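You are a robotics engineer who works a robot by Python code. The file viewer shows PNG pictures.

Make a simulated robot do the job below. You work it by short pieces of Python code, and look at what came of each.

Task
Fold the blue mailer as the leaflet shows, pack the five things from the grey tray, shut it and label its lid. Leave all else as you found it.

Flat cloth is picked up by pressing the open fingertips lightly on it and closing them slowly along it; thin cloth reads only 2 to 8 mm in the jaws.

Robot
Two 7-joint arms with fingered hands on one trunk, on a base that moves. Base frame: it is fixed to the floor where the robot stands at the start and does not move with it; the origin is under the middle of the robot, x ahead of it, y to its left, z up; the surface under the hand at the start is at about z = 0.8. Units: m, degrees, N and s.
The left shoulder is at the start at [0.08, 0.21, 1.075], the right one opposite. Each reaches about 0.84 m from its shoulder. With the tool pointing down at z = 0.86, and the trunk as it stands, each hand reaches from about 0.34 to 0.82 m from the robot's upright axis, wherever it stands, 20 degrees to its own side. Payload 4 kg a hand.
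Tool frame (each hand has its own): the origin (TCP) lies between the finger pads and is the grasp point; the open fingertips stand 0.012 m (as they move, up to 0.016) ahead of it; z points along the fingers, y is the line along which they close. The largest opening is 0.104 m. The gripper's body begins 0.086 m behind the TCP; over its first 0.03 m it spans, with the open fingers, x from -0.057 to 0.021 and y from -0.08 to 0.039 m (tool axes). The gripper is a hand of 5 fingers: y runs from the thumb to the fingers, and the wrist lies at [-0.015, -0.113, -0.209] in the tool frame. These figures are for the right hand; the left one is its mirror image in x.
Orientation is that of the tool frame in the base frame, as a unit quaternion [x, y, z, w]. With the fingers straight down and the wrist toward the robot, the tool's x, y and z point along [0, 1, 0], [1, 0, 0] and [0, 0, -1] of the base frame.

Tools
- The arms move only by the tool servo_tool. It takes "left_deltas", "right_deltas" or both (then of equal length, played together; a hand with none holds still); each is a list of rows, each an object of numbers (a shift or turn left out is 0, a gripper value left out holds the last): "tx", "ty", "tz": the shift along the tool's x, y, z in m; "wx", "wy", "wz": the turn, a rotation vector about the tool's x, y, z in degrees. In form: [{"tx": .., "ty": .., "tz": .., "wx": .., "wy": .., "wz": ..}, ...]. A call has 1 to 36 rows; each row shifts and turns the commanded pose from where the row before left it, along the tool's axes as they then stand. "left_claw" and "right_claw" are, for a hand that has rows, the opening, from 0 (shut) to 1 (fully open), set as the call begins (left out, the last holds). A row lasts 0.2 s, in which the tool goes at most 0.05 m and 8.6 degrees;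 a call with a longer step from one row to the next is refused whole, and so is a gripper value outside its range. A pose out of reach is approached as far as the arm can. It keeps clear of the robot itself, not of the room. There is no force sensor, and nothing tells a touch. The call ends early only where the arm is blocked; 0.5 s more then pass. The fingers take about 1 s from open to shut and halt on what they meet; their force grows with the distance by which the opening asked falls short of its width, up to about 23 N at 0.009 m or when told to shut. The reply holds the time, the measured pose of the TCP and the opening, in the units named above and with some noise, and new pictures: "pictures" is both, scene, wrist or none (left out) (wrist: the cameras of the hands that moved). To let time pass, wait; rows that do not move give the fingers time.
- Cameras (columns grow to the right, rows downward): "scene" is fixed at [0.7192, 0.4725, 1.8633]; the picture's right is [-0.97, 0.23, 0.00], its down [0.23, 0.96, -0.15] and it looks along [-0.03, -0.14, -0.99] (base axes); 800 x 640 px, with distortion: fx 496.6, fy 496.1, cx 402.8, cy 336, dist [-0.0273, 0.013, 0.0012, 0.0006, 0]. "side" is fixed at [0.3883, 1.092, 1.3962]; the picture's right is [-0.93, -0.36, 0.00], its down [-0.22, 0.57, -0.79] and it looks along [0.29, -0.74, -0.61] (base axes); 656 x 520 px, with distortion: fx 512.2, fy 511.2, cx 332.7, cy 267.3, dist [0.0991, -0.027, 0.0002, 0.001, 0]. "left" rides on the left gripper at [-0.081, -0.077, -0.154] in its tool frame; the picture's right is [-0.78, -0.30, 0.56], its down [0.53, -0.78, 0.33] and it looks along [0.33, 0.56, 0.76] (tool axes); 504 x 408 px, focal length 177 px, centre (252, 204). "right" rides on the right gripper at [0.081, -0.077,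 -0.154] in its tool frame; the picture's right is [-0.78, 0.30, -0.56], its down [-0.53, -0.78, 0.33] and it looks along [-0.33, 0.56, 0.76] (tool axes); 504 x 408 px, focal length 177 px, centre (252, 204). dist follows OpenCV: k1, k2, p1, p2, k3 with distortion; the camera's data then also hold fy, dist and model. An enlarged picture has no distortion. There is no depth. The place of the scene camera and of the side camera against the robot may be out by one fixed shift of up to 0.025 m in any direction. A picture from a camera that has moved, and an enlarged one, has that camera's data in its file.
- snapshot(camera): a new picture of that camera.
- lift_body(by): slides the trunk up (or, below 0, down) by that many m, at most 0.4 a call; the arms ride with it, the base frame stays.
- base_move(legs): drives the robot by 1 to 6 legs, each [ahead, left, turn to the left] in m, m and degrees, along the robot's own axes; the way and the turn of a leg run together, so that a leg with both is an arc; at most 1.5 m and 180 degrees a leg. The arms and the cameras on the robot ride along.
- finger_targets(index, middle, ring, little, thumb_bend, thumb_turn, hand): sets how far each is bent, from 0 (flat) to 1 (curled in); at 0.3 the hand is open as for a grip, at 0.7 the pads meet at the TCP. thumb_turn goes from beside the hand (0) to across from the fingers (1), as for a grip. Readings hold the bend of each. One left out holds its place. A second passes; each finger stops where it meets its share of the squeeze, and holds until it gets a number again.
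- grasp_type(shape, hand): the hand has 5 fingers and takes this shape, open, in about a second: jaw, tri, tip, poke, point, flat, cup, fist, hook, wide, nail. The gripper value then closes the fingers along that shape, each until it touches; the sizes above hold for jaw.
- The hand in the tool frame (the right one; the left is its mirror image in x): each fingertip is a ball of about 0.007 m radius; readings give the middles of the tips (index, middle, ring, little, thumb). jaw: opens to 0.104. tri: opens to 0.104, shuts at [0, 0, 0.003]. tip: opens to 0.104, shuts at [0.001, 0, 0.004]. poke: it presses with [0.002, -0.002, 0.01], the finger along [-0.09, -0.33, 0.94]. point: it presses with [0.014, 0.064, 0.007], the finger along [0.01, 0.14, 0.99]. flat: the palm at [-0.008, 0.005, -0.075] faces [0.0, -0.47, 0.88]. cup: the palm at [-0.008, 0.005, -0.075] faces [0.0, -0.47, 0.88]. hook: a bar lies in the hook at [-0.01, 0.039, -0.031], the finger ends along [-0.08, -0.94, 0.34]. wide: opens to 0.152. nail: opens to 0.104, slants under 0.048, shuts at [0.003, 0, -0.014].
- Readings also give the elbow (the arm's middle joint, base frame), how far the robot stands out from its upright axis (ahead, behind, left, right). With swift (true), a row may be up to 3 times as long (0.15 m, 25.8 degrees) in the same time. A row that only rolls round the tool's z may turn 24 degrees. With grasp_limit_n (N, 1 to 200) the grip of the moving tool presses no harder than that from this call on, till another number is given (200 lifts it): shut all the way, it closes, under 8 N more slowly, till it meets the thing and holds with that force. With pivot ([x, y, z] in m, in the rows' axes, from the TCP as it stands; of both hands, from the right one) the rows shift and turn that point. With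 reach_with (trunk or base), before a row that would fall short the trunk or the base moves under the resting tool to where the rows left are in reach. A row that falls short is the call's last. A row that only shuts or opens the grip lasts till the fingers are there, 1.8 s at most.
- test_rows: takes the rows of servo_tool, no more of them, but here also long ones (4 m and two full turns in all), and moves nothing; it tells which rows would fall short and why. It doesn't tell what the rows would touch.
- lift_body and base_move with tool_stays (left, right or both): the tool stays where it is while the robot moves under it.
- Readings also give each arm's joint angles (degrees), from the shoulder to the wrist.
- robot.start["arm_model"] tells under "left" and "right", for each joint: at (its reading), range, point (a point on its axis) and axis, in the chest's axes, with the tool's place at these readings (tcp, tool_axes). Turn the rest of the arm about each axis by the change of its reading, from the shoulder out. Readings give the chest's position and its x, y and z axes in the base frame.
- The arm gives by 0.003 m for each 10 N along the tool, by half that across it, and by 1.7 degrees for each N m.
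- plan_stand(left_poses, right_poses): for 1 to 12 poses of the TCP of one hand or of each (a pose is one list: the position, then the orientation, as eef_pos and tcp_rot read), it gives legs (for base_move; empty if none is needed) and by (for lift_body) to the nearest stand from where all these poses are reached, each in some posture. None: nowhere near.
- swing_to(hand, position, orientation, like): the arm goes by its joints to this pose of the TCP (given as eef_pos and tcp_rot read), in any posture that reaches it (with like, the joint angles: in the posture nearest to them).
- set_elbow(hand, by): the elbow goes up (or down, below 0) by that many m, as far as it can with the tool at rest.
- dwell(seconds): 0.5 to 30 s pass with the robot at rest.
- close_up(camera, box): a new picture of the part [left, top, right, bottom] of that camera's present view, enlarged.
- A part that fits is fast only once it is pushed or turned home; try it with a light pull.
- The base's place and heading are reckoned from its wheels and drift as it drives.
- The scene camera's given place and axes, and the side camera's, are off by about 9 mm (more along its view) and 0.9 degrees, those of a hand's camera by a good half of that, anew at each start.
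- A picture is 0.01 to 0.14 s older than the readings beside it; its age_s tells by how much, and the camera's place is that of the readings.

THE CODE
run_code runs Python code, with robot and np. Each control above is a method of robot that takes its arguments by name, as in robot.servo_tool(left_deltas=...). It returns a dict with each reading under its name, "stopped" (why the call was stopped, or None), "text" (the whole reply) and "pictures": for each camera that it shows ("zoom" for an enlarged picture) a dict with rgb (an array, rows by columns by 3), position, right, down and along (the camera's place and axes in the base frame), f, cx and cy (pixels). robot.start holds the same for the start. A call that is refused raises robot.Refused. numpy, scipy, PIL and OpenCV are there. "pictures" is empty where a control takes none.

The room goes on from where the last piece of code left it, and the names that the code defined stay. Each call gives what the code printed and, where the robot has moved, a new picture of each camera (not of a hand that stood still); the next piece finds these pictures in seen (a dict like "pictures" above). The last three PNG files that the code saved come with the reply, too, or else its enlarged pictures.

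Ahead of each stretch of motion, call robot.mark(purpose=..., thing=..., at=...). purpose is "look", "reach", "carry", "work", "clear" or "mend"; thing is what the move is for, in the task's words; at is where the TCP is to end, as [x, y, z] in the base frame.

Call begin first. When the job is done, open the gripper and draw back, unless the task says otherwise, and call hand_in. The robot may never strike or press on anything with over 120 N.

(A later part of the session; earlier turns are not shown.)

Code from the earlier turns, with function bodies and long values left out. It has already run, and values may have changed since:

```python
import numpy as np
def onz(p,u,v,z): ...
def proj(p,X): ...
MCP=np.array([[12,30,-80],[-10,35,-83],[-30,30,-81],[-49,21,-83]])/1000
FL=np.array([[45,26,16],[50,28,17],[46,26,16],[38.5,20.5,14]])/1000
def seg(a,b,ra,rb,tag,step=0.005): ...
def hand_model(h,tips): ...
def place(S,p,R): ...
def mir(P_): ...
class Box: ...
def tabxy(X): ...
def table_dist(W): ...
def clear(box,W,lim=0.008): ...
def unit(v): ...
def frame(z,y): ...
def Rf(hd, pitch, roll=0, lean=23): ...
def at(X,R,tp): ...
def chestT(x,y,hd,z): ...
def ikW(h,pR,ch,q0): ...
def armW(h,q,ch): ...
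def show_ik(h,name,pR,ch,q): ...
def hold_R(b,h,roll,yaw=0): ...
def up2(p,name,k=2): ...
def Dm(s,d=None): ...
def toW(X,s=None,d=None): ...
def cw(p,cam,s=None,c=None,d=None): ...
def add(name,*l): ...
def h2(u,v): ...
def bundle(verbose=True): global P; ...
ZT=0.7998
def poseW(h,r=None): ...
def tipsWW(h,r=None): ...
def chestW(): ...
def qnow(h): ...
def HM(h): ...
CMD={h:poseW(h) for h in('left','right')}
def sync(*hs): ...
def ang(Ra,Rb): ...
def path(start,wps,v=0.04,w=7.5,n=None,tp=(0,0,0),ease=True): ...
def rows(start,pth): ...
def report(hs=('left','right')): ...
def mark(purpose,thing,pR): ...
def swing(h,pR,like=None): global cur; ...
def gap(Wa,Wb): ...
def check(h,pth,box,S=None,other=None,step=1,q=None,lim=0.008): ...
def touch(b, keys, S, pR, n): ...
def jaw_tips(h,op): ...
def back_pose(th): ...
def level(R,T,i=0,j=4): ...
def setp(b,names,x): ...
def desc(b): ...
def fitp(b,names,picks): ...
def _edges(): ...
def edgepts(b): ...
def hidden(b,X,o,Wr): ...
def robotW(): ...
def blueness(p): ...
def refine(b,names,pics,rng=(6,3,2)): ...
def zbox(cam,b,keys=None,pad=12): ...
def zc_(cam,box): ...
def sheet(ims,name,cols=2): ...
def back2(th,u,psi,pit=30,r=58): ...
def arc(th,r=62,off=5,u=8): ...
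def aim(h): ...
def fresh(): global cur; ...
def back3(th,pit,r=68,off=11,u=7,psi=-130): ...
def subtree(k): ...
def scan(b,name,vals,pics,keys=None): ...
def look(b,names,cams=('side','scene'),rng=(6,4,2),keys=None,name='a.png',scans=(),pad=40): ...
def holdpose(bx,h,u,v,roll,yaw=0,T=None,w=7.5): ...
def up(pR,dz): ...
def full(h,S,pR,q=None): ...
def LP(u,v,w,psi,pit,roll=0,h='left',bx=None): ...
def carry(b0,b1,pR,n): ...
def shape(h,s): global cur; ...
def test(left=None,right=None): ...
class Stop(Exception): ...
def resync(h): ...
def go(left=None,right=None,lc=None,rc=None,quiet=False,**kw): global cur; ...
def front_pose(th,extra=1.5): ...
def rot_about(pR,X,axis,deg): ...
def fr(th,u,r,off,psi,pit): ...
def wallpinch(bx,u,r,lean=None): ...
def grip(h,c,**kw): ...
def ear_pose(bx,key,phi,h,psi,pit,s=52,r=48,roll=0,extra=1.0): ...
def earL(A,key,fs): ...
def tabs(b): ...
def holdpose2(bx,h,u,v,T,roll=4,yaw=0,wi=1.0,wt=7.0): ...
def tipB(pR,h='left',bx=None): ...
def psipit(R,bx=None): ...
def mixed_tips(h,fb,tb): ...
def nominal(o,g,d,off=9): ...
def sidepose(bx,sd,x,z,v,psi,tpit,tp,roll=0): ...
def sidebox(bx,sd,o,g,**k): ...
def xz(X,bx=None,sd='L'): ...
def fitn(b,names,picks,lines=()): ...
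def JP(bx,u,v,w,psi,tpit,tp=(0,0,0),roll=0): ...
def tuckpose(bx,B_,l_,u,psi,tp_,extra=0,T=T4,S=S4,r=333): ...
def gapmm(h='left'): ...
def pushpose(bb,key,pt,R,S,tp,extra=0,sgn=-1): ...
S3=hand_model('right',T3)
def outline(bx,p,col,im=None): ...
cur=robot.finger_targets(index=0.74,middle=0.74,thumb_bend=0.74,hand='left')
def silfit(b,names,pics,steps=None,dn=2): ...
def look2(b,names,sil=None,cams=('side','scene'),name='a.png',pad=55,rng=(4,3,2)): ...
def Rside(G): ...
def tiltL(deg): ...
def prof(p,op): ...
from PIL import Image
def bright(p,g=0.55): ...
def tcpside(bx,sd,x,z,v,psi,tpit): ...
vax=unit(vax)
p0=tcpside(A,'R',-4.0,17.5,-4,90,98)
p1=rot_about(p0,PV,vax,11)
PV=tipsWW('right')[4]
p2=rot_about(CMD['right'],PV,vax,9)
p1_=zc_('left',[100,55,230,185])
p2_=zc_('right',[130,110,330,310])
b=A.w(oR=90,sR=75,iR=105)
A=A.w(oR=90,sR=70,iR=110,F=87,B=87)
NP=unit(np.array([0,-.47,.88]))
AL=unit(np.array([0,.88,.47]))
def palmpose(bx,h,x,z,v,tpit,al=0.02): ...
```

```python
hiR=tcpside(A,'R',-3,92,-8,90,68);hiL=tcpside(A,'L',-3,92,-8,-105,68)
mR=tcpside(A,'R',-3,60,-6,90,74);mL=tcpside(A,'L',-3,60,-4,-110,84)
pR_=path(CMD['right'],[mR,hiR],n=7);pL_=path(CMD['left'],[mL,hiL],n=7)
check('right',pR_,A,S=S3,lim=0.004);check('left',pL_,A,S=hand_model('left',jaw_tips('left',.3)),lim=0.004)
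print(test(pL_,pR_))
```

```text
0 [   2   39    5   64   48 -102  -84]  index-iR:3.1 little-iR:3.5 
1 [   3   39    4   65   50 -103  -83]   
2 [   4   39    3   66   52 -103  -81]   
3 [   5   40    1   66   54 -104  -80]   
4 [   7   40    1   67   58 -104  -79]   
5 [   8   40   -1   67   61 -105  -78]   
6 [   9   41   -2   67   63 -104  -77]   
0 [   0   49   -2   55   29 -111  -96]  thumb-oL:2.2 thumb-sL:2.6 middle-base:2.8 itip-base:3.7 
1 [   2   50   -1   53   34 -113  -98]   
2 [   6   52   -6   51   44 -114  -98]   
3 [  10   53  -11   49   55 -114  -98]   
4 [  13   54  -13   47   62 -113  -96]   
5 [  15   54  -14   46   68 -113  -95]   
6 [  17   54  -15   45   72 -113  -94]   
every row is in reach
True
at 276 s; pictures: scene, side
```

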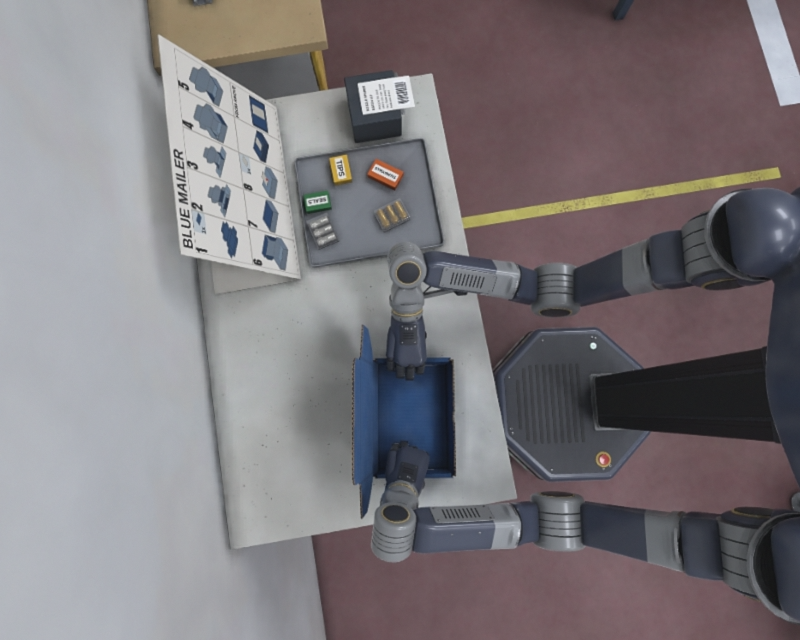

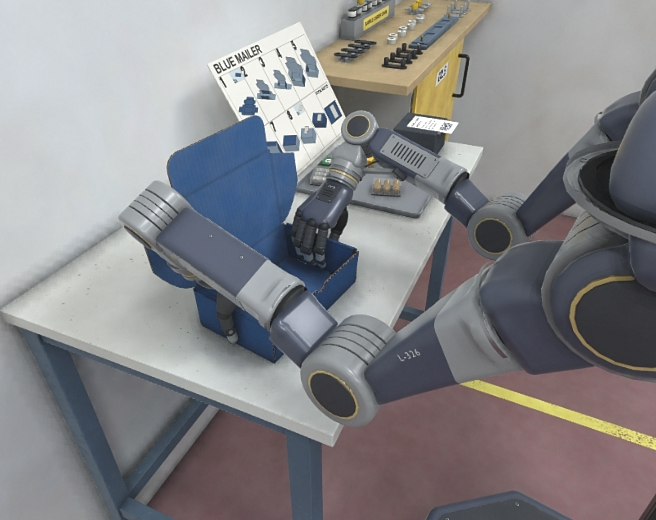

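```python
mark('clear','left double wall of the blue mailer',hiL)
cur=robot.finger_targets(hand='left',index=.55,middle=.58,thumb_bend=.56)
print(cur['left_bend'],gapmm('left'))
mark('reach','top strips of both side walls',hiR)
go(left=[CMD['left']]+pL_,right=[CMD['right']]+pR_,rc=0.35)
shape('right','flat');shape('left','flat')
print(cur['right_fingertips'],cur['left_fingertips'])
b=look2(A,['x','y','hd','F','B'])
p1_=zc_('left',[60,40,300,280]);p2_=zc_('right',[200,40,440,280])
sheet([bright(p1_),bright(p2_)],'b.png')
```

```text
[0.55, 0.59, 0.49, 0.45, 0.54, 1.0] 57.4
left tcp [0.7105 0.6173 0.8925] off mm [-0.4 -1.1 -0.8] deg 0.4 open 0.0382 q [  13   53   -6   46   65 -116  -95] elbow [0.52 0.8  0.98]
right tcp [0.6638 0.3975 0.8934] off mm [ 1.5 -0.1  0.1] deg 0.2 open 0.0382 q [   2   41   11   68   55 -109  -80] elbow [0.39 0.34 0.93]
[[0.0118, 0.0956, -0.0239], [-0.0106, 0.1059, -0.0199], [-0.0329, 0.098, -0.0247], [-0.0554, 0.0748, -0.0351], [0.0418, 0.0559, -0.0463]] [[-0.0123, 0.0931, -0.0223], [0.0098, 0.1038, -0.0166], [0.0317, 0.0905, -0.0169], [0.0544, 0.0724, -0.0325], [-0.0436, 0.054, -0.0482]]
x 0.6949 y 0.5059 hd -12.64 F=86.9 B=86.1 eFR=90.0 eBR=90.0 oR=90.0 sR=70.0 iR=110.0 eFL=91.0 eBL=90.0 oL=89.4 sL=70.0 iL=110.0 | n [343, 431] unsure: []
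at 282 s; pictures: scene, right, left, side, a.png, b.png
```

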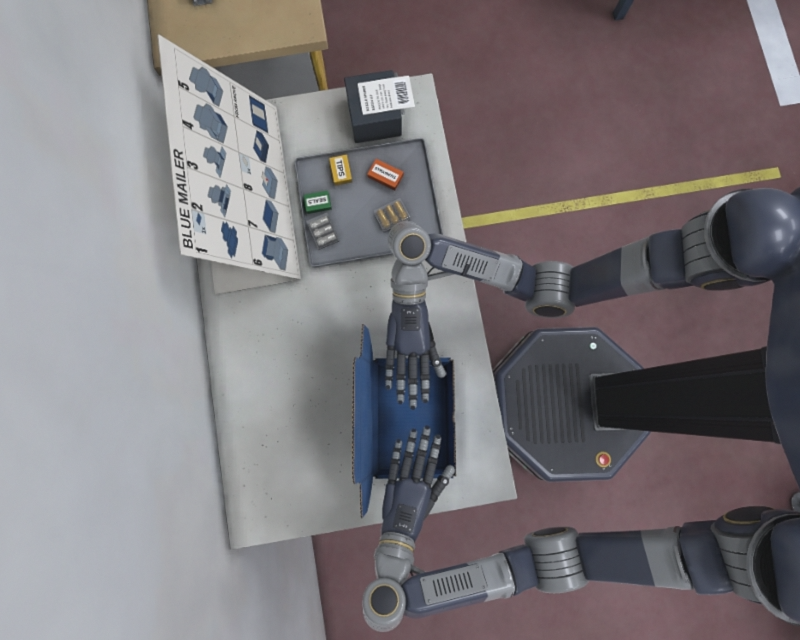

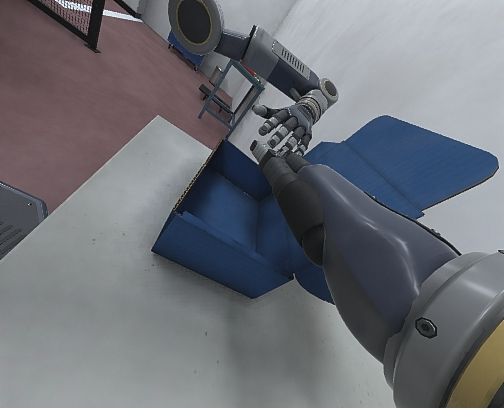

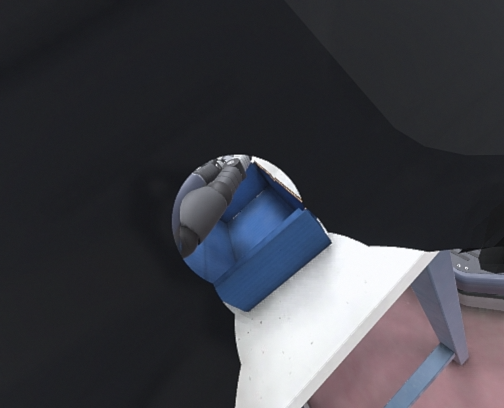

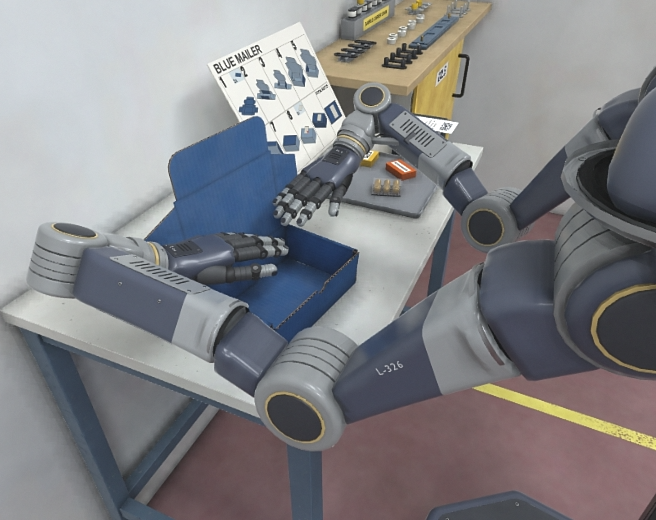

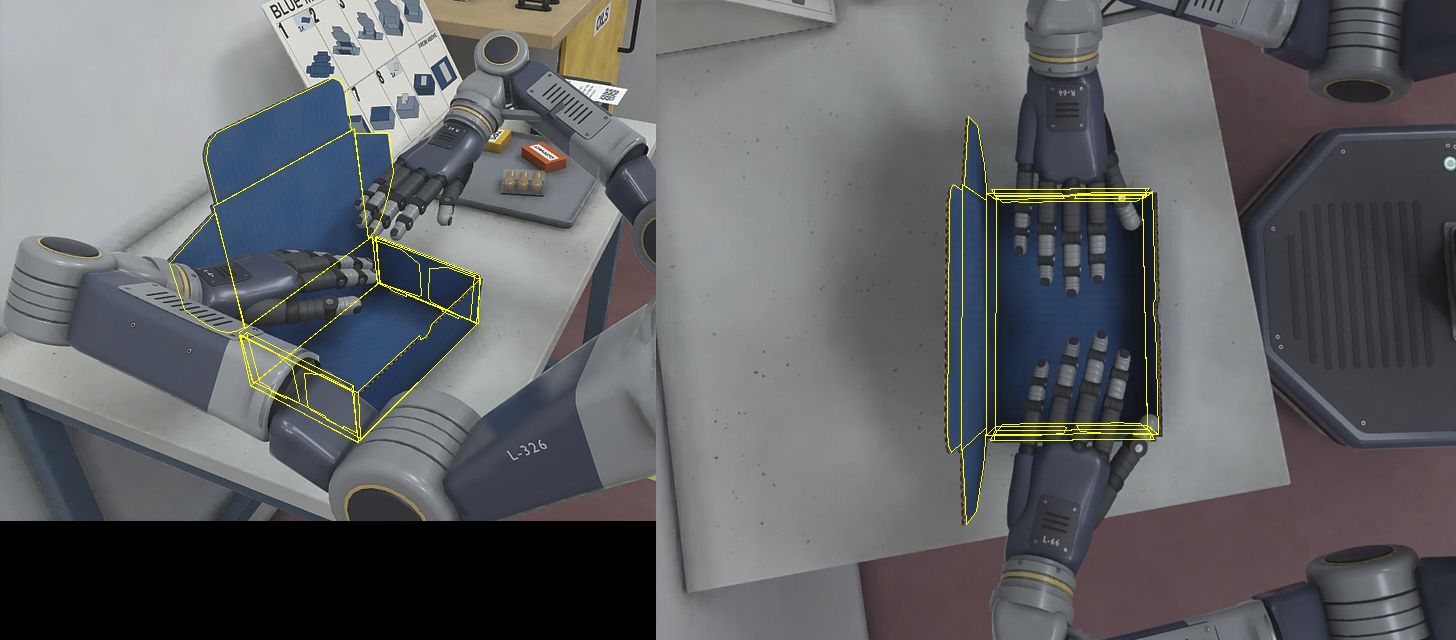

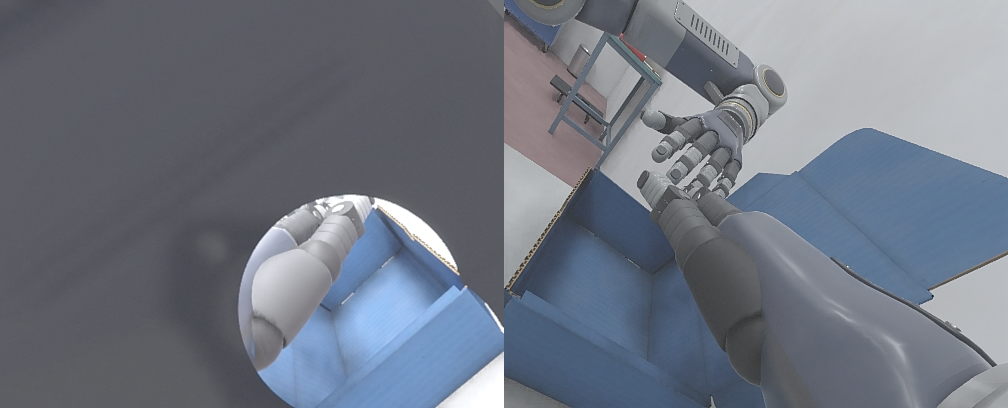

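```python
A=b
TFR=np.array(cur['right_fingertips']);TFL=np.array(cur['left_fingertips'])
def palmpose(bx,h,x,z,v,tpit,psi=90,al=0.02):
    sd='R' if h=='right' else 'L';sg=1 if h=='right' else -1
    return sidepose(bx,sd,x,z,v,psi*sg,tpit,np.array([-.008*sg,.005,-.075])+AL*al)
prR=palmpose(A,'right',-6,75,4,68);prL=palmpose(A,'left',-6,75,4,68,98)
for p,T in((prR,TFR),(prL,TFL)): print([np.round(A.B(p[0]+p[1]@t)) for t in T])
mark('work','top strips of both side walls (tabs into slots)',up(prR,-.012))
gR=path(CMD['right'],[up(prR,.02),up(prR,-.012)],v=[.025,.008]);gL=path(CMD['left'],[up(prL,.02),up(prL,-.012)],v=[.025,.008],n=len(gR))
go(left=gL,right=gR)
PP={h:np.array([-.008*sg,.005,-.075])+AL*.02 for h,sg in(('right',1),('left',-1))}
def palmrep():
    for h,sd in(('right','R'),('left','L')):
        p,R=poseW(h);print(h,'palm',xz(p+R@PP[h],A,sd),'cmd',xz(CMD[h][0]+CMD[h][1]@PP[h],A,sd),psipit(R),np.round(np.array(cur[h+'_fingertips'])[[0,4]]*1000))
palmrep()
sheet([bright(zbox('side',A,['oR','oL','F','iR'],pad=30)),bright(zbox('scene',A,['oR','oL','F','iR'],pad=20))],'a.png')
```

```text
[array([ 27., -16.,  65.]), array([16.,  7., 65.]), array([25., 29., 67.]), array([50., 51., 68.]), array([ 72., -46.,  71.])]
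[array([-32., -27.,  63.]), array([-17.,  -7.,  61.]), array([-26.,  16.,  57.]), array([-46.,  42.,  64.]), array([-82., -52.,  72.])]
left tcp [0.7141 0.6092 0.808 ] off mm [-0.1 -2.7 13. ] deg 0.5 open 0.0962 q [  13   48   -6   38   62 -104 -103] elbow [0.5  0.8  0.96]
right tcp [0.6658 0.4045 0.8088] off mm [-1.9  1.6 13.8] deg 0.8 open 0.0 q [  2  37  10  56  53 -99 -92] elbow [0.37 0.34 0.92]
right palm [-6.6 76.7  2.5] cmd [-6. 63.  4.] (np.float64(90.2), np.float64(44.7)) [[ 12.  96. -24.]
 [ 41.  58. -50.]]
left palm [-8.4 75.9  5.1] cmd [-6. 63.  4.] (np.float64(-98.2), np.float64(44.8)) [[-12.  96. -25.]
 [-39.  59. -50.]]
at 285 s; pictures: scene, right, left, side, a.png
```

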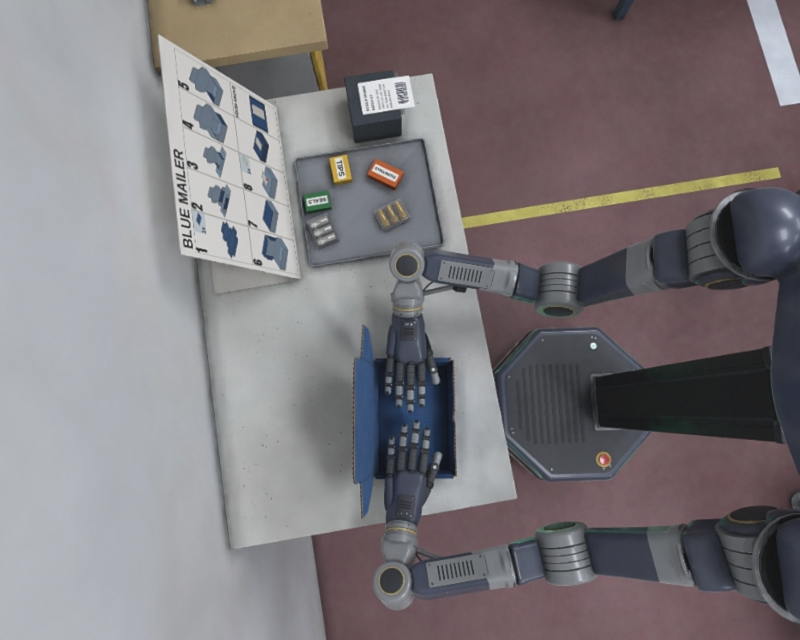

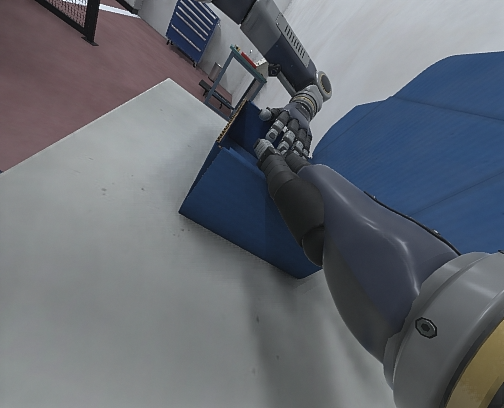

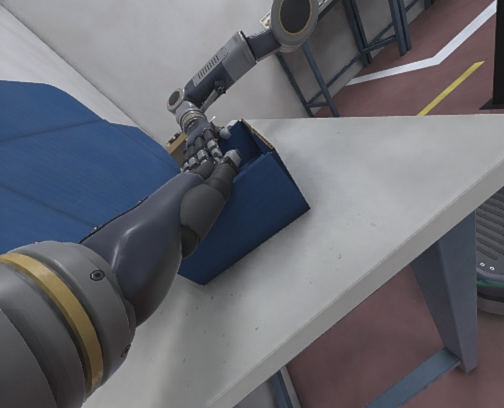

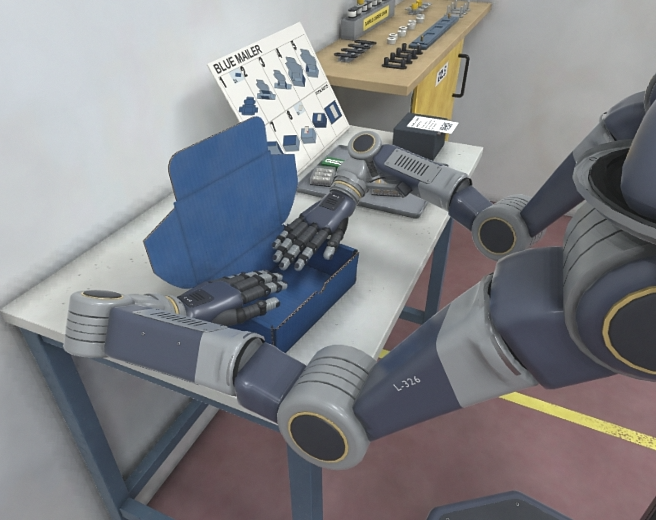

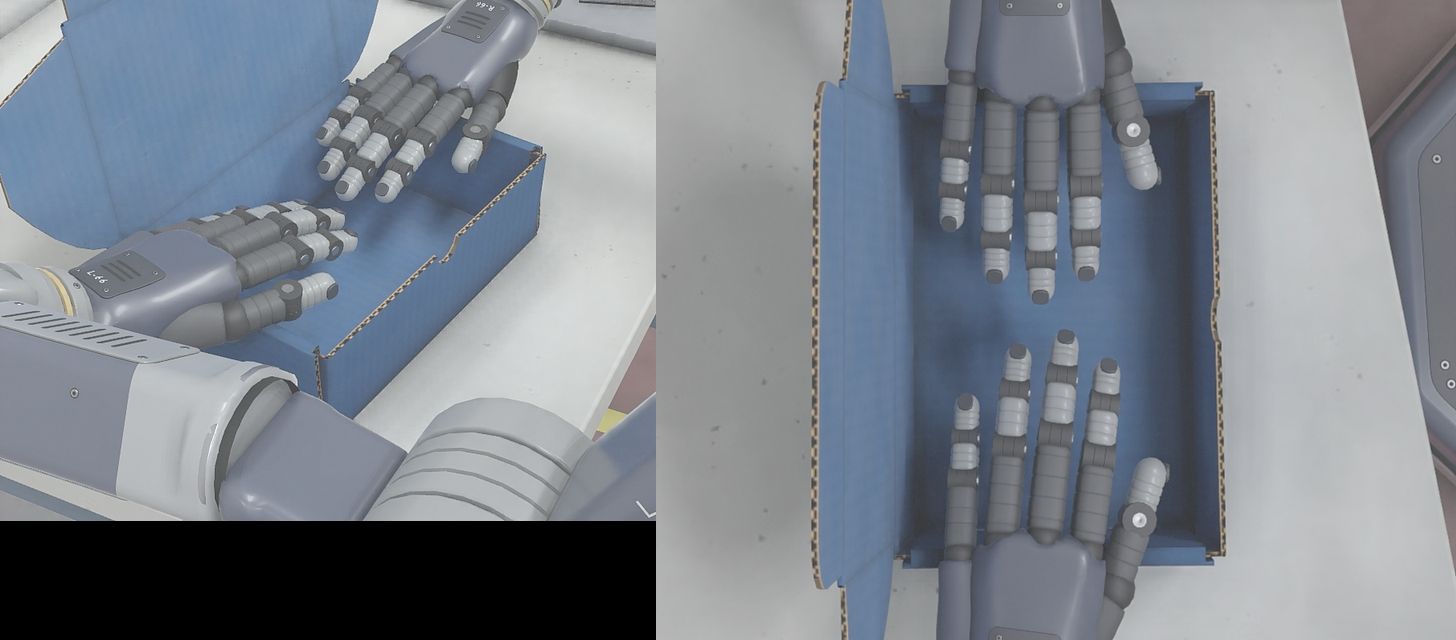

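```python
def zpt(cam,X,half=30):
    p=cw(robot.snapshot(camera=cam)['pictures'][cam],cam);u,v=proj(p,[X])[0];H_,W_=p['rgb'].shape[:2];hv=half*H_/W_
    l=np.clip(u-half,0,W_-2*half);t=np.clip(v-hv,0,H_-2*hv)
    return zc_(cam,[l,t,l+2*half,t+2*hv])
pr=zpt('right',A.W(113,-68,68),32);pl=zpt('left',A.W(-113,-68,68),32)
b=A.w(sR=90,iR=90,sL=90,iL=90,oL=90)
sheet([bright(pr),b.draw(bright(pr)),bright(pl),b.draw(bright(pl))],'a.png')
ps=zpt('side',A.W(113,-68,60),40);ps2=zpt('side',A.W(-113,-68,60),40)
sheet([bright(ps),bright(ps2)],'b.png')
print(cur['chest position'])
```

```text
[0.1722, 0.5989, 1.1752]
at 285 s; pictures: a.png, b.png
```

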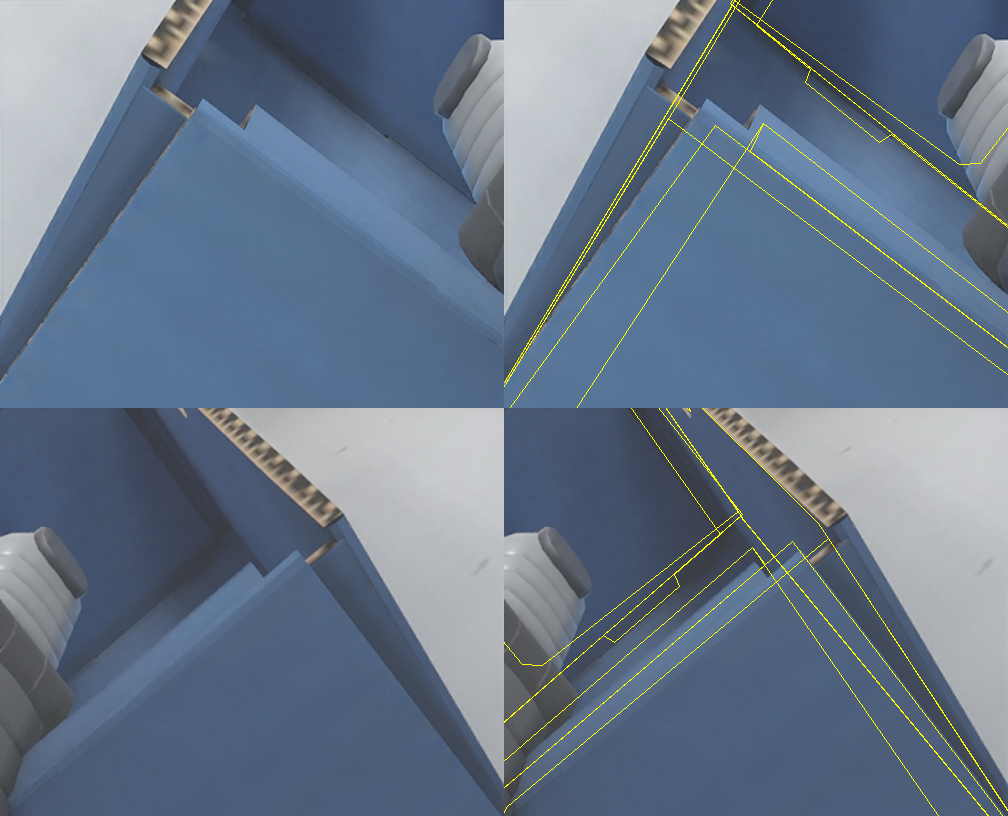

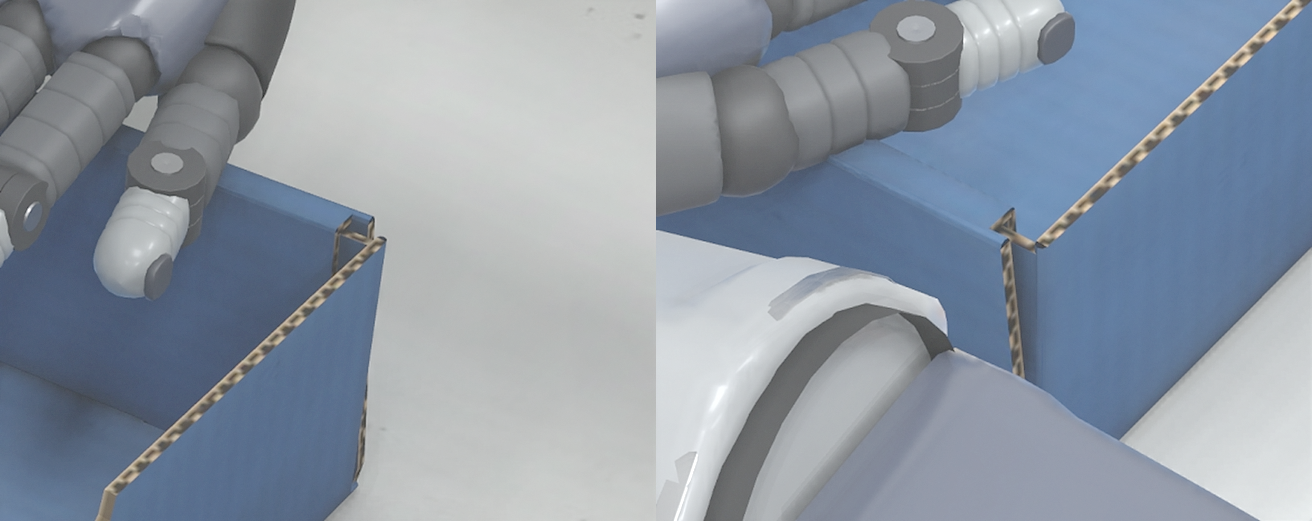

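```python
pt1=zc_('scene',[290,135,450,263]);pt2=zc_('side',[295,135,445,254])
Image.fromarray(pt1['rgb']).save('a.png');Image.fromarray(pt2['rgb']).save('b.png')
pl_=zc_('side',[200,10,370,145]);Image.fromarray(pl_['rgb']).save('c.png')
```

```text
at 285 s; pictures: a.png, b.png, c.png
```

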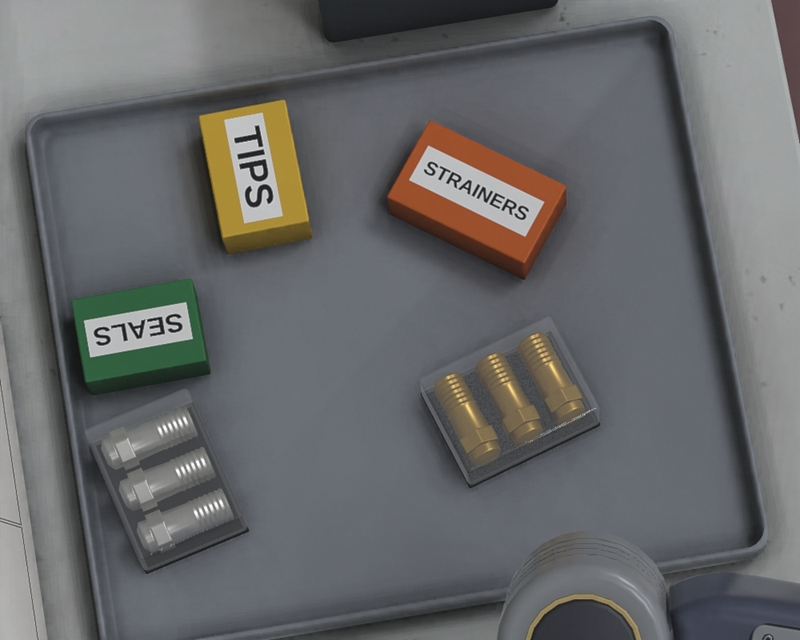

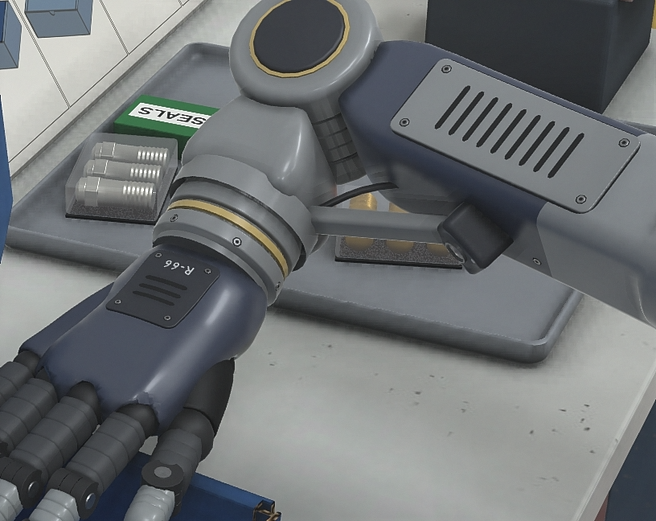

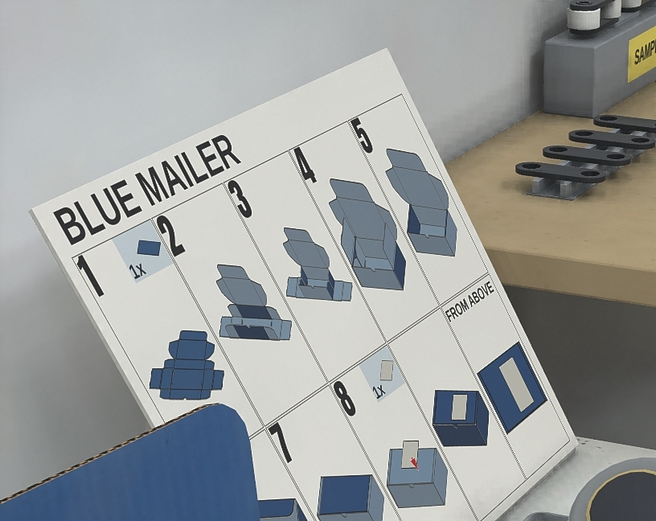

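```python
from scipy.optimize import least_squares
def itemfit(obs,z0=None,guess=None):
    # obs: list of (pic,(sx,sy,top),(u,v))
    def corners(x):
        cx,cy,th,L,W_,H_,zb=x;a=np.array([np.cos(th),np.sin(th),0]);c=np.array([-np.sin(th),np.cos(th),0])
        return lambda sx,sy,t:np.array([cx,cy,zb+H_*t])+a*sx*L/2+c*sy*W_/2
    def res(x):
        f=corners(x);r=[]
        for p,k,uv in obs:
            X=f(*k);r+=list((proj(p,X)[0]-uv)*np.linalg.norm(X-p['position'])/p['f']*1000)
        return np.r_[r,(x[6]-z0)*1000*1.0]
    s=least_squares(res,guess,x_scale=[.01,.01,.1,.01,.01,.01,.01]);return s.x,np.round(np.sqrt(np.mean(s.fun**2)),2)
RAW={'tips':([(199,115),(286,100),(310,222),(222,238)],{3:(226,253),2:(312,238)}),
'strain':([(431,121),(566,186),(528,264),(388,198)],{3:(388,212),2:(524,278),1:(566,203)}),
'seals':([(72,299),(192,279),(207,362),(85,382)],{3:(90,394),2:(210,374)}),
'brass':([(420,380),(549,317),(598,408),(466,472)],{3:(470,487),2:(600,423)}),
'silver':([(86,429),(189,390),(243,516),(138,555)],{3:(147,572),2:(248,531)})}
IT={};OBS={}
for k,(top,bot) in RAW.items():
    X=np.array([onz(pt1,u,v,ZT+.023) for u,v in top]);c=X.mean(0)
    e=[X[1]-X[0],X[2]-X[1]];e=e[0] if np.linalg.norm(e[0])>np.linalg.norm(e[1]) else e[1];th=np.arctan2(e[1],e[0]);th=(th+np.pi/2)%np.pi-np.pi/2
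    a=np.array([np.cos(th),np.sin(th),0]);cc=np.array([-np.sin(th),np.cos(th),0])
    sg=[(np.sign((x-c)@a),np.sign((x-c)@cc)) for x in X]
    OBS[k]=[(pt1,(*sg[i],1),np.array(top[i])) for i in range(4)]+[(pt1,(*sg[i],0),np.array(bot[i])) for i in bot]
    x,r=itemfit(OBS[k],ZT+.003,[c[0],c[1],th,.06,.04,.02,ZT+.003]);IT[k]=x
    print(k,np.round(x[:2],4),round(np.degrees(x[2]),1),np.round(x[3:6]*1000,1),round(x[6],4),r)
for n,uv in dict(a=(28,120),b=(668,17),c=(768,548)).items(): print(n,np.round(onz(pt1,*uv,ZT+.012),3))
```

```text
tips [ 0.727  -0.0663] 87.8 [60.3 40.1 15.2] 0.8028 0.21
strain [ 0.6311 -0.0323] -40.2 [70.  41.3 14.6] 0.8028 0.57
seals [ 0.7936 -0.0034] -3.1 [55.  40.  13.1] 0.8028 0.19
brass [0.6387 0.0658] 14.0 [65.3 48.  18.1] 0.8028 0.35
silver [0.7953 0.0677] -80.4 [63.3 48.9 21.2] 0.8028 0.33
a [ 0.823 -0.116  0.812]
b [ 0.526 -0.099  0.812]
c [0.542 0.158 0.812]
at 285 s; pictures: none, as the robot has not moved
```

```python
A=A.w(sR=90,iR=90,sL=90,iL=90,oL=90,oR=90,eFL=90)
print(A.__dict__)
g=[k for k,v in globals().items() if isinstance(v,dict) and 'flR' in v];print(g)
for k in g: print(k,{kk:np.round(np.array(globals()[k][kk],dtype=object).tolist() if False else 0) if False else globals()[k][kk] for kk in ('lid','flR','tuck') if kk in globals()[k]})
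print([ (j['range']) for j in robot.start['arm_model']['right']['joints']] if 'joints' in robot.start['arm_model']['right'] else robot.start['arm_model']['right'].keys())
```

```text
{'x': np.float64(0.6948976115684705), 'y': np.float64(0.5059256678878703), 'hd': np.float64(-12.641173830204059), 'a': {'base': 0.0, 'F': np.float64(86.88542658653563), 'B': np.float64(86.09765125549272), 'lid': 0, 'tuck': 0.0, 'eFR': 90, 'eBR': 90, 'flR': 0.0, 'oR': 90, 'sR': 90, 'iR': 90, 'eFL': 90, 'eBL': 90, 'flL': 0.0, 'oL': 90, 'sL': 90, 'iL': 90}, 'dz': 0.0}
['PAN', 'D']
PAN {'lid': ('B', (0, 146), (1, 0), [(-105, 146), (105, 146), (105, 291), (-105, 291)]), 'flR': ('lid', (105, 0), (0, -1), [(105, 148), (116, 150), (127, 156), (138, 166), (150, 182), (167, 210), (167, 262), (105, 285)]), 'tuck': ('lid', (0, 291), (1, 0), [(-100, 291), (100, 291), (100, 337), (94, 350), (81, 356), (-81, 356), (-94, 350), (-100, 337)])}
D {'lid': array([0.0792, 0.0791, 0.0792, 0.0794, 0.0797, 0.0801, 0.0805, 0.0809, 0.0813, 0.0817, 0.0817, 0.0822, 0.0827, 0.0832, 0.0837, 0.0842, 0.0842, 0.0846, 0.0849, 0.0853,
       0.0856, 0.0861, 0.0565, 0.0566, 0.0569, 0.0575, 0.0581, 0.0587, 0.0593, 0.0599, 0.0605, 0.0611, 0.0617, 0.0617, 0.0626, 0.0635, 0.0644, 0.0654, 0.0663, 0.0663,
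       0.0669, 0.0675, 0.0681, 0.0688, 0.0696, 0.0381, 0.038 , 0.0382, 0.0387, 0.0395, 0.0403, 0.0411, 0.0419, 0.0426, 0.0434, 0.0434, 0.0444, 0.0454, 0.0464, 0.0475,
       0.0485, 0.0485, 0.0491, 0.0498, 0.0505, 0.0513, 0.0521, 0.0248, 0.0234, 0.0224, 0.0221, 0.0224, 0.0234, 0.0246, 0.0257, 0.0257, 0.027 , 0.0283, 0.0295, 0.0308,
       0.0308, 0.0317, 0.0326, 0.0335, 0.0344, 0.0938, 0.0926, 0.0915, 0.0905, 0.0895, 0.0885, 0.0876, 0.0868, 0.0898, 0.0888, 0.0878, 0.0869, 0.086 , 0.0855, 0.0852,
       0.0851, 0.0861, 0.0863, 0.0866, 0.0869, 0.0874, 0.088 , 0.0886, 0.0894, 0.0786, 0.0794, 0.081 , 0.0832, 0.086 , 0.0894, 0.0932, 0.0975, 0.1022, 0.056 , 0.0581,
       0.0612, 0.065 , 0.0695, 0.0746, 0.0802, 0.0861, 0.0923, 0.0389, 0.0428, 0.0475, 0.0528, 0.0585, 0.0647, 0.071 , 0.0777, 0.0844, 0.0287, 0.0352, 0.042 , 0.0491,
       0.0562, 0.0635, 0.0708, 0.0782, 0.0892, 0.0989, 0.1089, 0.1191, 0.1296, 0.1402, 0.1491, 0.1906, 0.2016, 0.1939, 0.1865, 0.1793, 0.1724, 0.1657, 0.1595, 0.1536,
       0.1481]), 'flR': array([0.2308, 0.2279, 0.225 , 0.2221, 0.2192, 0.2163, 0.2135, 0.2106, 0.2078, 0.205 , 0.205 , 0.2021, 0.1993, 0.1965, 0.1937, 0.1909, 0.1909, 0.1891, 0.1874, 0.1856,
       0.1839, 0.1822, 0.2195, 0.2159, 0.2122, 0.2086, 0.205 , 0.2014, 0.1978, 0.1943, 0.1907, 0.1872, 0.1837, 0.1837, 0.1817, 0.1798, 0.1779, 0.176 , 0.1742, 0.1742,
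       0.1741, 0.1739, 0.1738, 0.1738, 0.1738, 0.2178, 0.2141, 0.2103, 0.2066, 0.2029, 0.1992, 0.1955, 0.1919, 0.1882, 0.1846, 0.1846, 0.182 , 0.1794, 0.1769, 0.1744,
       0.1718, 0.1718, 0.1709, 0.1699, 0.1689, 0.168 , 0.1671, 0.2231, 0.219 , 0.215 , 0.211 , 0.207 , 0.203 , 0.199 , 0.195 , 0.195 , 0.1915, 0.188 , 0.1844, 0.1809,
       0.1809, 0.1785, 0.1761, 0.1737, 0.1713, 0.2769, 0.2748, 0.2726, 0.2705, 0.2684, 0.2662, 0.2641, 0.262 , 0.265 , 0.2626, 0.2602, 0.2578, 0.2554, 0.2531, 0.2509,
       0.2488, 0.2498, 0.2485, 0.2473, 0.2461, 0.245 , 0.2438, 0.2427, 0.2417, 0.237 , 0.2438, 0.2506, 0.2575, 0.2644, 0.2714, 0.2784, 0.2855, 0.2926, 0.226 , 0.2337,
       0.2415, 0.2493, 0.2571, 0.2649, 0.2728, 0.2806, 0.2885, 0.2245, 0.2321, 0.2397, 0.2473, 0.2549, 0.2626, 0.2702, 0.2778, 0.2855, 0.2299, 0.2375, 0.2451, 0.2527,
       0.2603, 0.2679, 0.2755, 0.2831, 0.2903, 0.3015, 0.3126, 0.3238, 0.3351, 0.3464, 0.3563, 0.3689, 0.3801, 0.3754, 0.371 , 0.3668, 0.3628, 0.359 , 0.3555, 0.3522,
       0.3492]), 'tuck': array([0.1128, 0.1152, 0.1177, 0.1204, 0.1233, 0.1262, 0.1293, 0.1324, 0.1356, 0.1388, 0.1388, 0.1422, 0.1457, 0.1492, 0.1527, 0.1562, 0.1562, 0.1586, 0.1609, 0.1633,
       0.1657, 0.168 , 0.096 , 0.0981, 0.1005, 0.103 , 0.1056, 0.1084, 0.1111, 0.1138, 0.1166, 0.1193, 0.1221, 0.1221, 0.1269, 0.1316, 0.1364, 0.1413, 0.1461, 0.1461,
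       0.1494, 0.1527, 0.156 , 0.1594, 0.1627, 0.0914, 0.0938, 0.0964, 0.0992, 0.1022, 0.1053, 0.1084, 0.1115, 0.1147, 0.1178, 0.1178, 0.122 , 0.1263, 0.1306, 0.1348,
       0.1391, 0.1391, 0.1421, 0.1451, 0.1481, 0.1511, 0.154 , 0.0902, 0.0926, 0.0953, 0.0982, 0.1013, 0.1045, 0.108 , 0.1115, 0.1115, 0.115 , 0.1184, 0.1218, 0.1253,
       0.1253, 0.1277, 0.1301, 0.1326, 0.135 , 0.136 , 0.138 , 0.1402, 0.1425, 0.145 , 0.1475, 0.1502, 0.1531, 0.1561, 0.1587, 0.1615, 0.1643, 0.1673, 0.1704, 0.1735,
       0.1767, 0.1777, 0.1799, 0.182 , 0.1842, 0.1865, 0.1887, 0.191 , 0.1933, 0.1119, 0.1125, 0.1136, 0.1152, 0.1174, 0.12  , 0.123 , 0.1264, 0.1302, 0.095 , 0.0967,
       0.099 , 0.1019, 0.1054, 0.1093, 0.1137, 0.1184, 0.1235, 0.0907, 0.0925, 0.0949, 0.0978, 0.1012, 0.105 , 0.1092, 0.1138, 0.1187, 0.0904, 0.0925, 0.0951, 0.0983,
       0.102 , 0.1061, 0.1105, 0.1153, 0.1147, 0.1198, 0.1259, 0.133 , 0.1409, 0.1495, 0.1555, 0.1985, 0.2097, 0.2026, 0.1958, 0.1892, 0.183 , 0.1771, 0.1716, 0.1665,
       0.1618])}
dict_keys(['at', 'range', 'point', 'axis', 'slides', 'tcp', 'tool_axes'])
at 285 s; pictures: none, as the robot has not moved
```

```python
print(robot.start['arm_model']['right']['range'],robot.start['arm_model']['left']['range'])
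TF={'right':np.array([[12,96,-24],[-10.6,106,-20],[-33,98,-24.7],[-55.4,75,-35],[41.8,56,-46.3]])/1000};TF['left']=TF['right']*[-1,1,1]
def flat_model(h):
    S=hand_model('right',TF['right']);S=S[S[:,4]!=4]
    th=seg(np.array([18,-22,-96])/1000,np.array([32,8,-74])/1000,.016,.013,4)+seg(np.array([32,8,-74])/1000,np.array([38,34,-60])/1000,.011,.010,4)+seg(np.array([38,34,-60])/1000,TF['right'][4],.009,.008,4,.003)
    S=np.vstack([S,np.array(th)])
    if h=='left':S[:,0]*=-1
    return S
SF={h:flat_model(h) for h in('left','right')}
def flatR(bx,h,psi,pit,roll):
    # hand direction = along the palm plane; roll 0 palm down, +90 palm facing the box's middle
    sg=1 if h=='right' else -1
    return Rf(bx.hd+sg*psi,pit,sg*roll,lean=62)
def clap(bx,h,phi,lam,psi,pit=25,r=92,back=0.024,gap_=0):
    sg=1 if h=='right' else -1;k='flR' if h=='right' else 'flL'
    bb=bx.w(lid=lam,flR=phi,flL=phi);R=flatR(bx,h,psi,pit,90)
    p,R=at(bb.pt(k,sg*167,146+r,0),R,TF[h][1]-AL*back+NP*.02)
    n=R@NP;Sx=SF[h]
    for _ in range(12): p=p+n*(bb.dist(place(Sx,p,R))[k].min())*.9
    return (p-n*gap_/1000,R),bb
CL=[(0,0,25,25),(0,0,25,0),(20,0,18,0),(40,0,8,0),(60,0,3,0),(80,0,0,0),(98,5,0,0),(100,20,0,0),(100,40,0,0)]
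for h in('right','left'):
    q=qnow(h)
    for phi,lam,psi,g_ in CL:
        pR,bb=clap(A,h,phi,lam,psi,gap_=g_);print(phi,lam,np.round(A.B(pR[0]+pR[1]@TF[h][1])),end=' ');q=check(h,[pR],bb,S=SF[h],q=q,lim=.006)
```

```text
[[-107.0, 107.0], [-66.0, 124.0], [-147.0, 147.0], [2.0, 147.0], [-164.0, 164.0], [-115.0, 115.0], [-172.0, 172.0]] [[-107.0, 107.0], [-66.0, 124.0], [-147.0, 147.0], [2.0, 147.0], [-164.0, 164.0], [-115.0, 115.0], [-172.0, 172.0]]
0 0 [186. 119. 154.] 0 [ -4  32  31  90  48 -94  39]   
0 0 [163. 108. 154.] 0 [ -6  29  29  94  49 -92  42]  ring-flR:0.0 index-flR:2.8 itip-flR:3.1 middle-flR:3.9 
20 0 [163.  88. 155.] 0 [-11  22  29 104  46 -85  50]  ring-flR:0.0 index-flR:3.1 itip-flR:3.4 middle-flR:4.0 
40 0 [156.  69. 157.] 0 [-20  14  27 114  36 -73  64]  ring-flR:0.0 index-flR:3.7 itip-flR:3.9 middle-flR:4.3 
60 0 [142.  55. 158.] 0 [-26   9  25 118  25 -66  75]  ring-flR:0.0 index-flR:3.9 itip-flR:4.2 middle-flR:4.4 
80 0 [123.  47. 158.] 0 [-31   8  21 120  15 -62  85]  ring-flR:0.0 itip-flR:1.1 middle-flR:2.5 index-flR:3.7 
98 5 [109.  38. 153.] 0 [-34   6  20 120  12 -60  88]  itip-flR:0.0 middle-flR:1.2 ring-flR:4.1 
100 20 [109.  17. 134.] 0 [-35  -1  19 122  11 -55  92]  itip-flR:0.0 middle-flR:2.3 
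100 40 [109.  -2. 101.] 0 [-37  -9  17 121   9 -45  95]  little-sR:-5.8 little-iR:-5.6 little-oR:-1.6 little-eFR:-1.0 itip-flR:0.0 ring-sR:2.5 middle-flR:3.7 
0 0 [-186.  119.  154.] 0 [ 15  35  13  82  59 -93  38]   
0 0 [-163.  108.  154.] 0 [ 13  32  11  87  59 -92  41]  ring-flL:0.0 index-flL:2.8 itip-flL:3.1 middle-flL:3.9 
20 0 [-163.   88.  155.] 0 [ 11  24  10  98  56 -86  48]  ring-flL:0.0 index-flL:3.1 itip-flL:3.4 middle-flL:4.0 
40 0 [-156.   69.  157.] 0 [  6  16   9 110  46 -76  59]  ring-flL:0.0 index-flL:3.7 itip-flL:3.9 middle-flL:4.3 
60 0 [-142.   55.  158.] 0 [  2  11   6 116  38 -70  68]  ring-flL:0.0 index-flL:3.9 itip-flL:4.2 middle-flL:4.4 
80 0 [-123.   47.  158.] 0 [ -3   8   3 119  30 -66  76]  ring-flL:0.0 itip-flL:1.1 middle-flL:2.5 index-flL:3.7 
98 5 [-109.   38.  153.] 0 [ -5   6   2 120  27 -64  78]  itip-flL:0.0 middle-flL:1.2 ring-flL:4.1 
100 20 [-109.   17.  134.] 0 [ -5  -1   2 122  28 -59  76]  itip-flL:0.0 middle-flL:2.3 
100 40 [-109.   -2.  101.] 0 [ -5  -9   2 121  31 -51  71]  little-sL:-5.8 little-iL:-5.6 little-oL:-1.6 little-eFL:-1.0 itip-flL:0.0 ring-sL:2.5 middle-flL:3.7
at 285 s; pictures: none, as the robot has not moved
```

```python
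pside=cw(robot.snapshot(camera='side')['pictures']['side'],'side')
def occl(W,X,o):
    d=X-o;L=np.linalg.norm(d);d=d/L;t=np.clip((W[:,:3]-o)@d,0,L);return (np.linalg.norm(W[:,:3]-o-t[:,None]*d,axis=1)-W[:,3]).min()
S1=hand_model('right',jaw_tips('right',1.0))
def BP(x,y,z,hd,tp=90,roll=0): return (np.array([x,y,z]),Rf(hd,tp-23,roll))
for c in [(0.65,0.36,0.95,60,75),(0.63,0.33,1.0,40,80),(0.62,0.30,1.05,30,80),(0.60,0.3,1.08,20,80),(0.56,0.30,0.95,20,80),(0.52,0.28,0.95,10,80),(0.66,0.38,0.93,70,72)]:
    pR=BP(*c);W=full('right',S1,pR);print(c,{k:int(occl(W,np.array([x[0],x[1],.815]),pside['position'])*1000) for k,x in IT.items()})
waitL,_=clap(A,'left',0,0,25,gap_=30)
m1=up(prL,.03);m2=at(A.W(-150,10,150),flatR(A,'left',60,15,40),TF['left'][1]);m3=at(A.W(-192,70,156),flatR(A,'left',35,22,78),TF['left'][1])
pL_=path(CMD['left'],[m1,m2,m3,waitL],v=.035,tp=TF['left'][1]);print(len(pL_))
check('left',pL_,A,S=SF['left'],lim=.02,step=1)
```

```text
(0.65, 0.36, 0.95, 60, 75) {'tips': -9, 'strain': 50, 'seals': -5, 'brass': 33, 'silver': -6}
(0.63, 0.33, 1.0, 40, 80) {'tips': 23, 'strain': 20, 'seals': 8, 'brass': 35, 'silver': 15}
(0.62, 0.3, 1.05, 30, 80) {'tips': 64, 'strain': 56, 'seals': 55, 'brass': 89, 'silver': 76}
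(0.6, 0.3, 1.08, 20, 80) {'tips': 82, 'strain': 78, 'seals': 84, 'brass': 113, 'silver': 108}
(0.56, 0.3, 0.95, 20, 80) {'tips': -6, 'strain': 27, 'seals': 44, 'brass': 26, 'silver': 64}
(0.52, 0.28, 0.95, 10, 80) {'tips': 34, 'strain': -2, 'seals': 91, 'brass': 7, 'silver': 110}
(0.66, 0.38, 0.93, 70, 72) {'tips': 7, 'strain': 41, 'seals': -6, 'brass': 49, 'silver': -4}
20
0 [  14   48   -8   39   63 -104 -102]  thumb-sL:-0.2 thumb-iL:1.3 thumb-oL:1.7 thumb-eFL:5.1 little-sL:15.0 palm-sL:15.1 index-sL:15.6 
1 [  15   47   -9   45   65 -106  -95]   
2 [  17   44  -10   52   67 -107  -85]   
3 [  20   42  -11   58   68 -108  -76]   
4 [  24   41  -12   62   70 -109  -67]   
5 [  28   40  -13   65   71 -110  -59]   
6 [  32   40  -15   68   73 -111  -51]   
7 [  36   40  -17   70   74 -111  -44]   
8 [  39   40  -19   73   75 -111  -36]   
9 [  42   40  -21   75   76 -110  -27]   
10 [  44   39  -23   76   78 -108  -20]   
11 [  46   39  -24   77   80 -106  -13]   
12 [  47   38  -26   78   82 -103   -5]   
13 [  48   38  -27   79   83 -101    2]   
14 [ 49  38 -28  80  83 -98  10]   
15 [ 49  38 -29  81  83 -95  17]   
16 [ 49  38 -30  81  83 -92  25]   
17 [ 48  38 -30  82  82 -86  32]  itip-flL:16.2 middle-flL:18.9 
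18 [ 45  38 -31  81  80 -81  40]   
19 [ 44  38 -31  81  79 -78  44]
at 285 s; pictures: none, as the robot has not moved
```

```python
r1=BP(0.64,0.33,0.975,45,80)
pR_=path(CMD['right'],[up(prR,.03),tcpside(A,'R',20,95,-10,82,70),r1],v=.03)
pL_=path(CMD['left'],[m1,m2,m3,waitL],v=.04,w=8.2,tp=TF['left'][1])
print(len(pR_),len(pL_));check('right',pR_,A,S=SF['right'],lim=.012,step=2)
mark('clear','side walls of the blue mailer',r1)
go(left=pL_,right=pR_)
shape('right','jaw')
b=look2(A,['x','y','hd','F','B','lid','flR','flL','tuck'],sil=['x','y','hd','B'])
pt2b=zc_('side',[295,135,445,254]);Image.fromarray(pt2b['rgb']).save('b.png')
sheet([bright(zpt('side',A.W(108,0,20),55)),bright(zpt('right',A.W(-108,0,10),60))],'c.png')
```

```text
9 18
0 [  3  38   8  55  54 -99 -92]  thumb-sR:-6.0 thumb-iR:-4.8 thumb-oR:-4.1 thumb-eFR:-0.9 little-sR:7.4 palm-sR:8.7 little-iR:8.8 
2 [   5   38    6   65   56 -102  -82]   
4 [   9   37    3   77   56 -104  -70]   
6 [  13   38   -1   88   52 -105  -54]   
8 [  17   41   -5   94   49 -106  -42]   
left tcp [0.7567 0.6557 0.998 ] off mm [ 0.  -0.1 -0.9] deg 0.5 open 0.0962 q [ 39  36 -23  82  75 -81  43] elbow [0.43 0.87 0.92]
right tcp [0.6395 0.3309 0.9744] off mm [-0.5  0.9 -0.6] deg 0.2 open 0.0 q [   4   41   13   96   39 -112  -48] elbow [0.38 0.34 0.93]
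x 0.6948 y 0.5069 hd -12.11 F=87.0 B=87.1 lid=-1.5 tuck=1.3 eFR=90.0 eBR=90.0 flR=-1.0 oR=90.0 sR=90.0 iR=90.0 eFL=90.0 eBL=90.0 flL=-0.9 oL=90.0 sL=90.0 iL=90.0 | n [527, 609] unsure: []
at 290 s; pictures: scene, right, left, side, a.png, b.png, c.png
```

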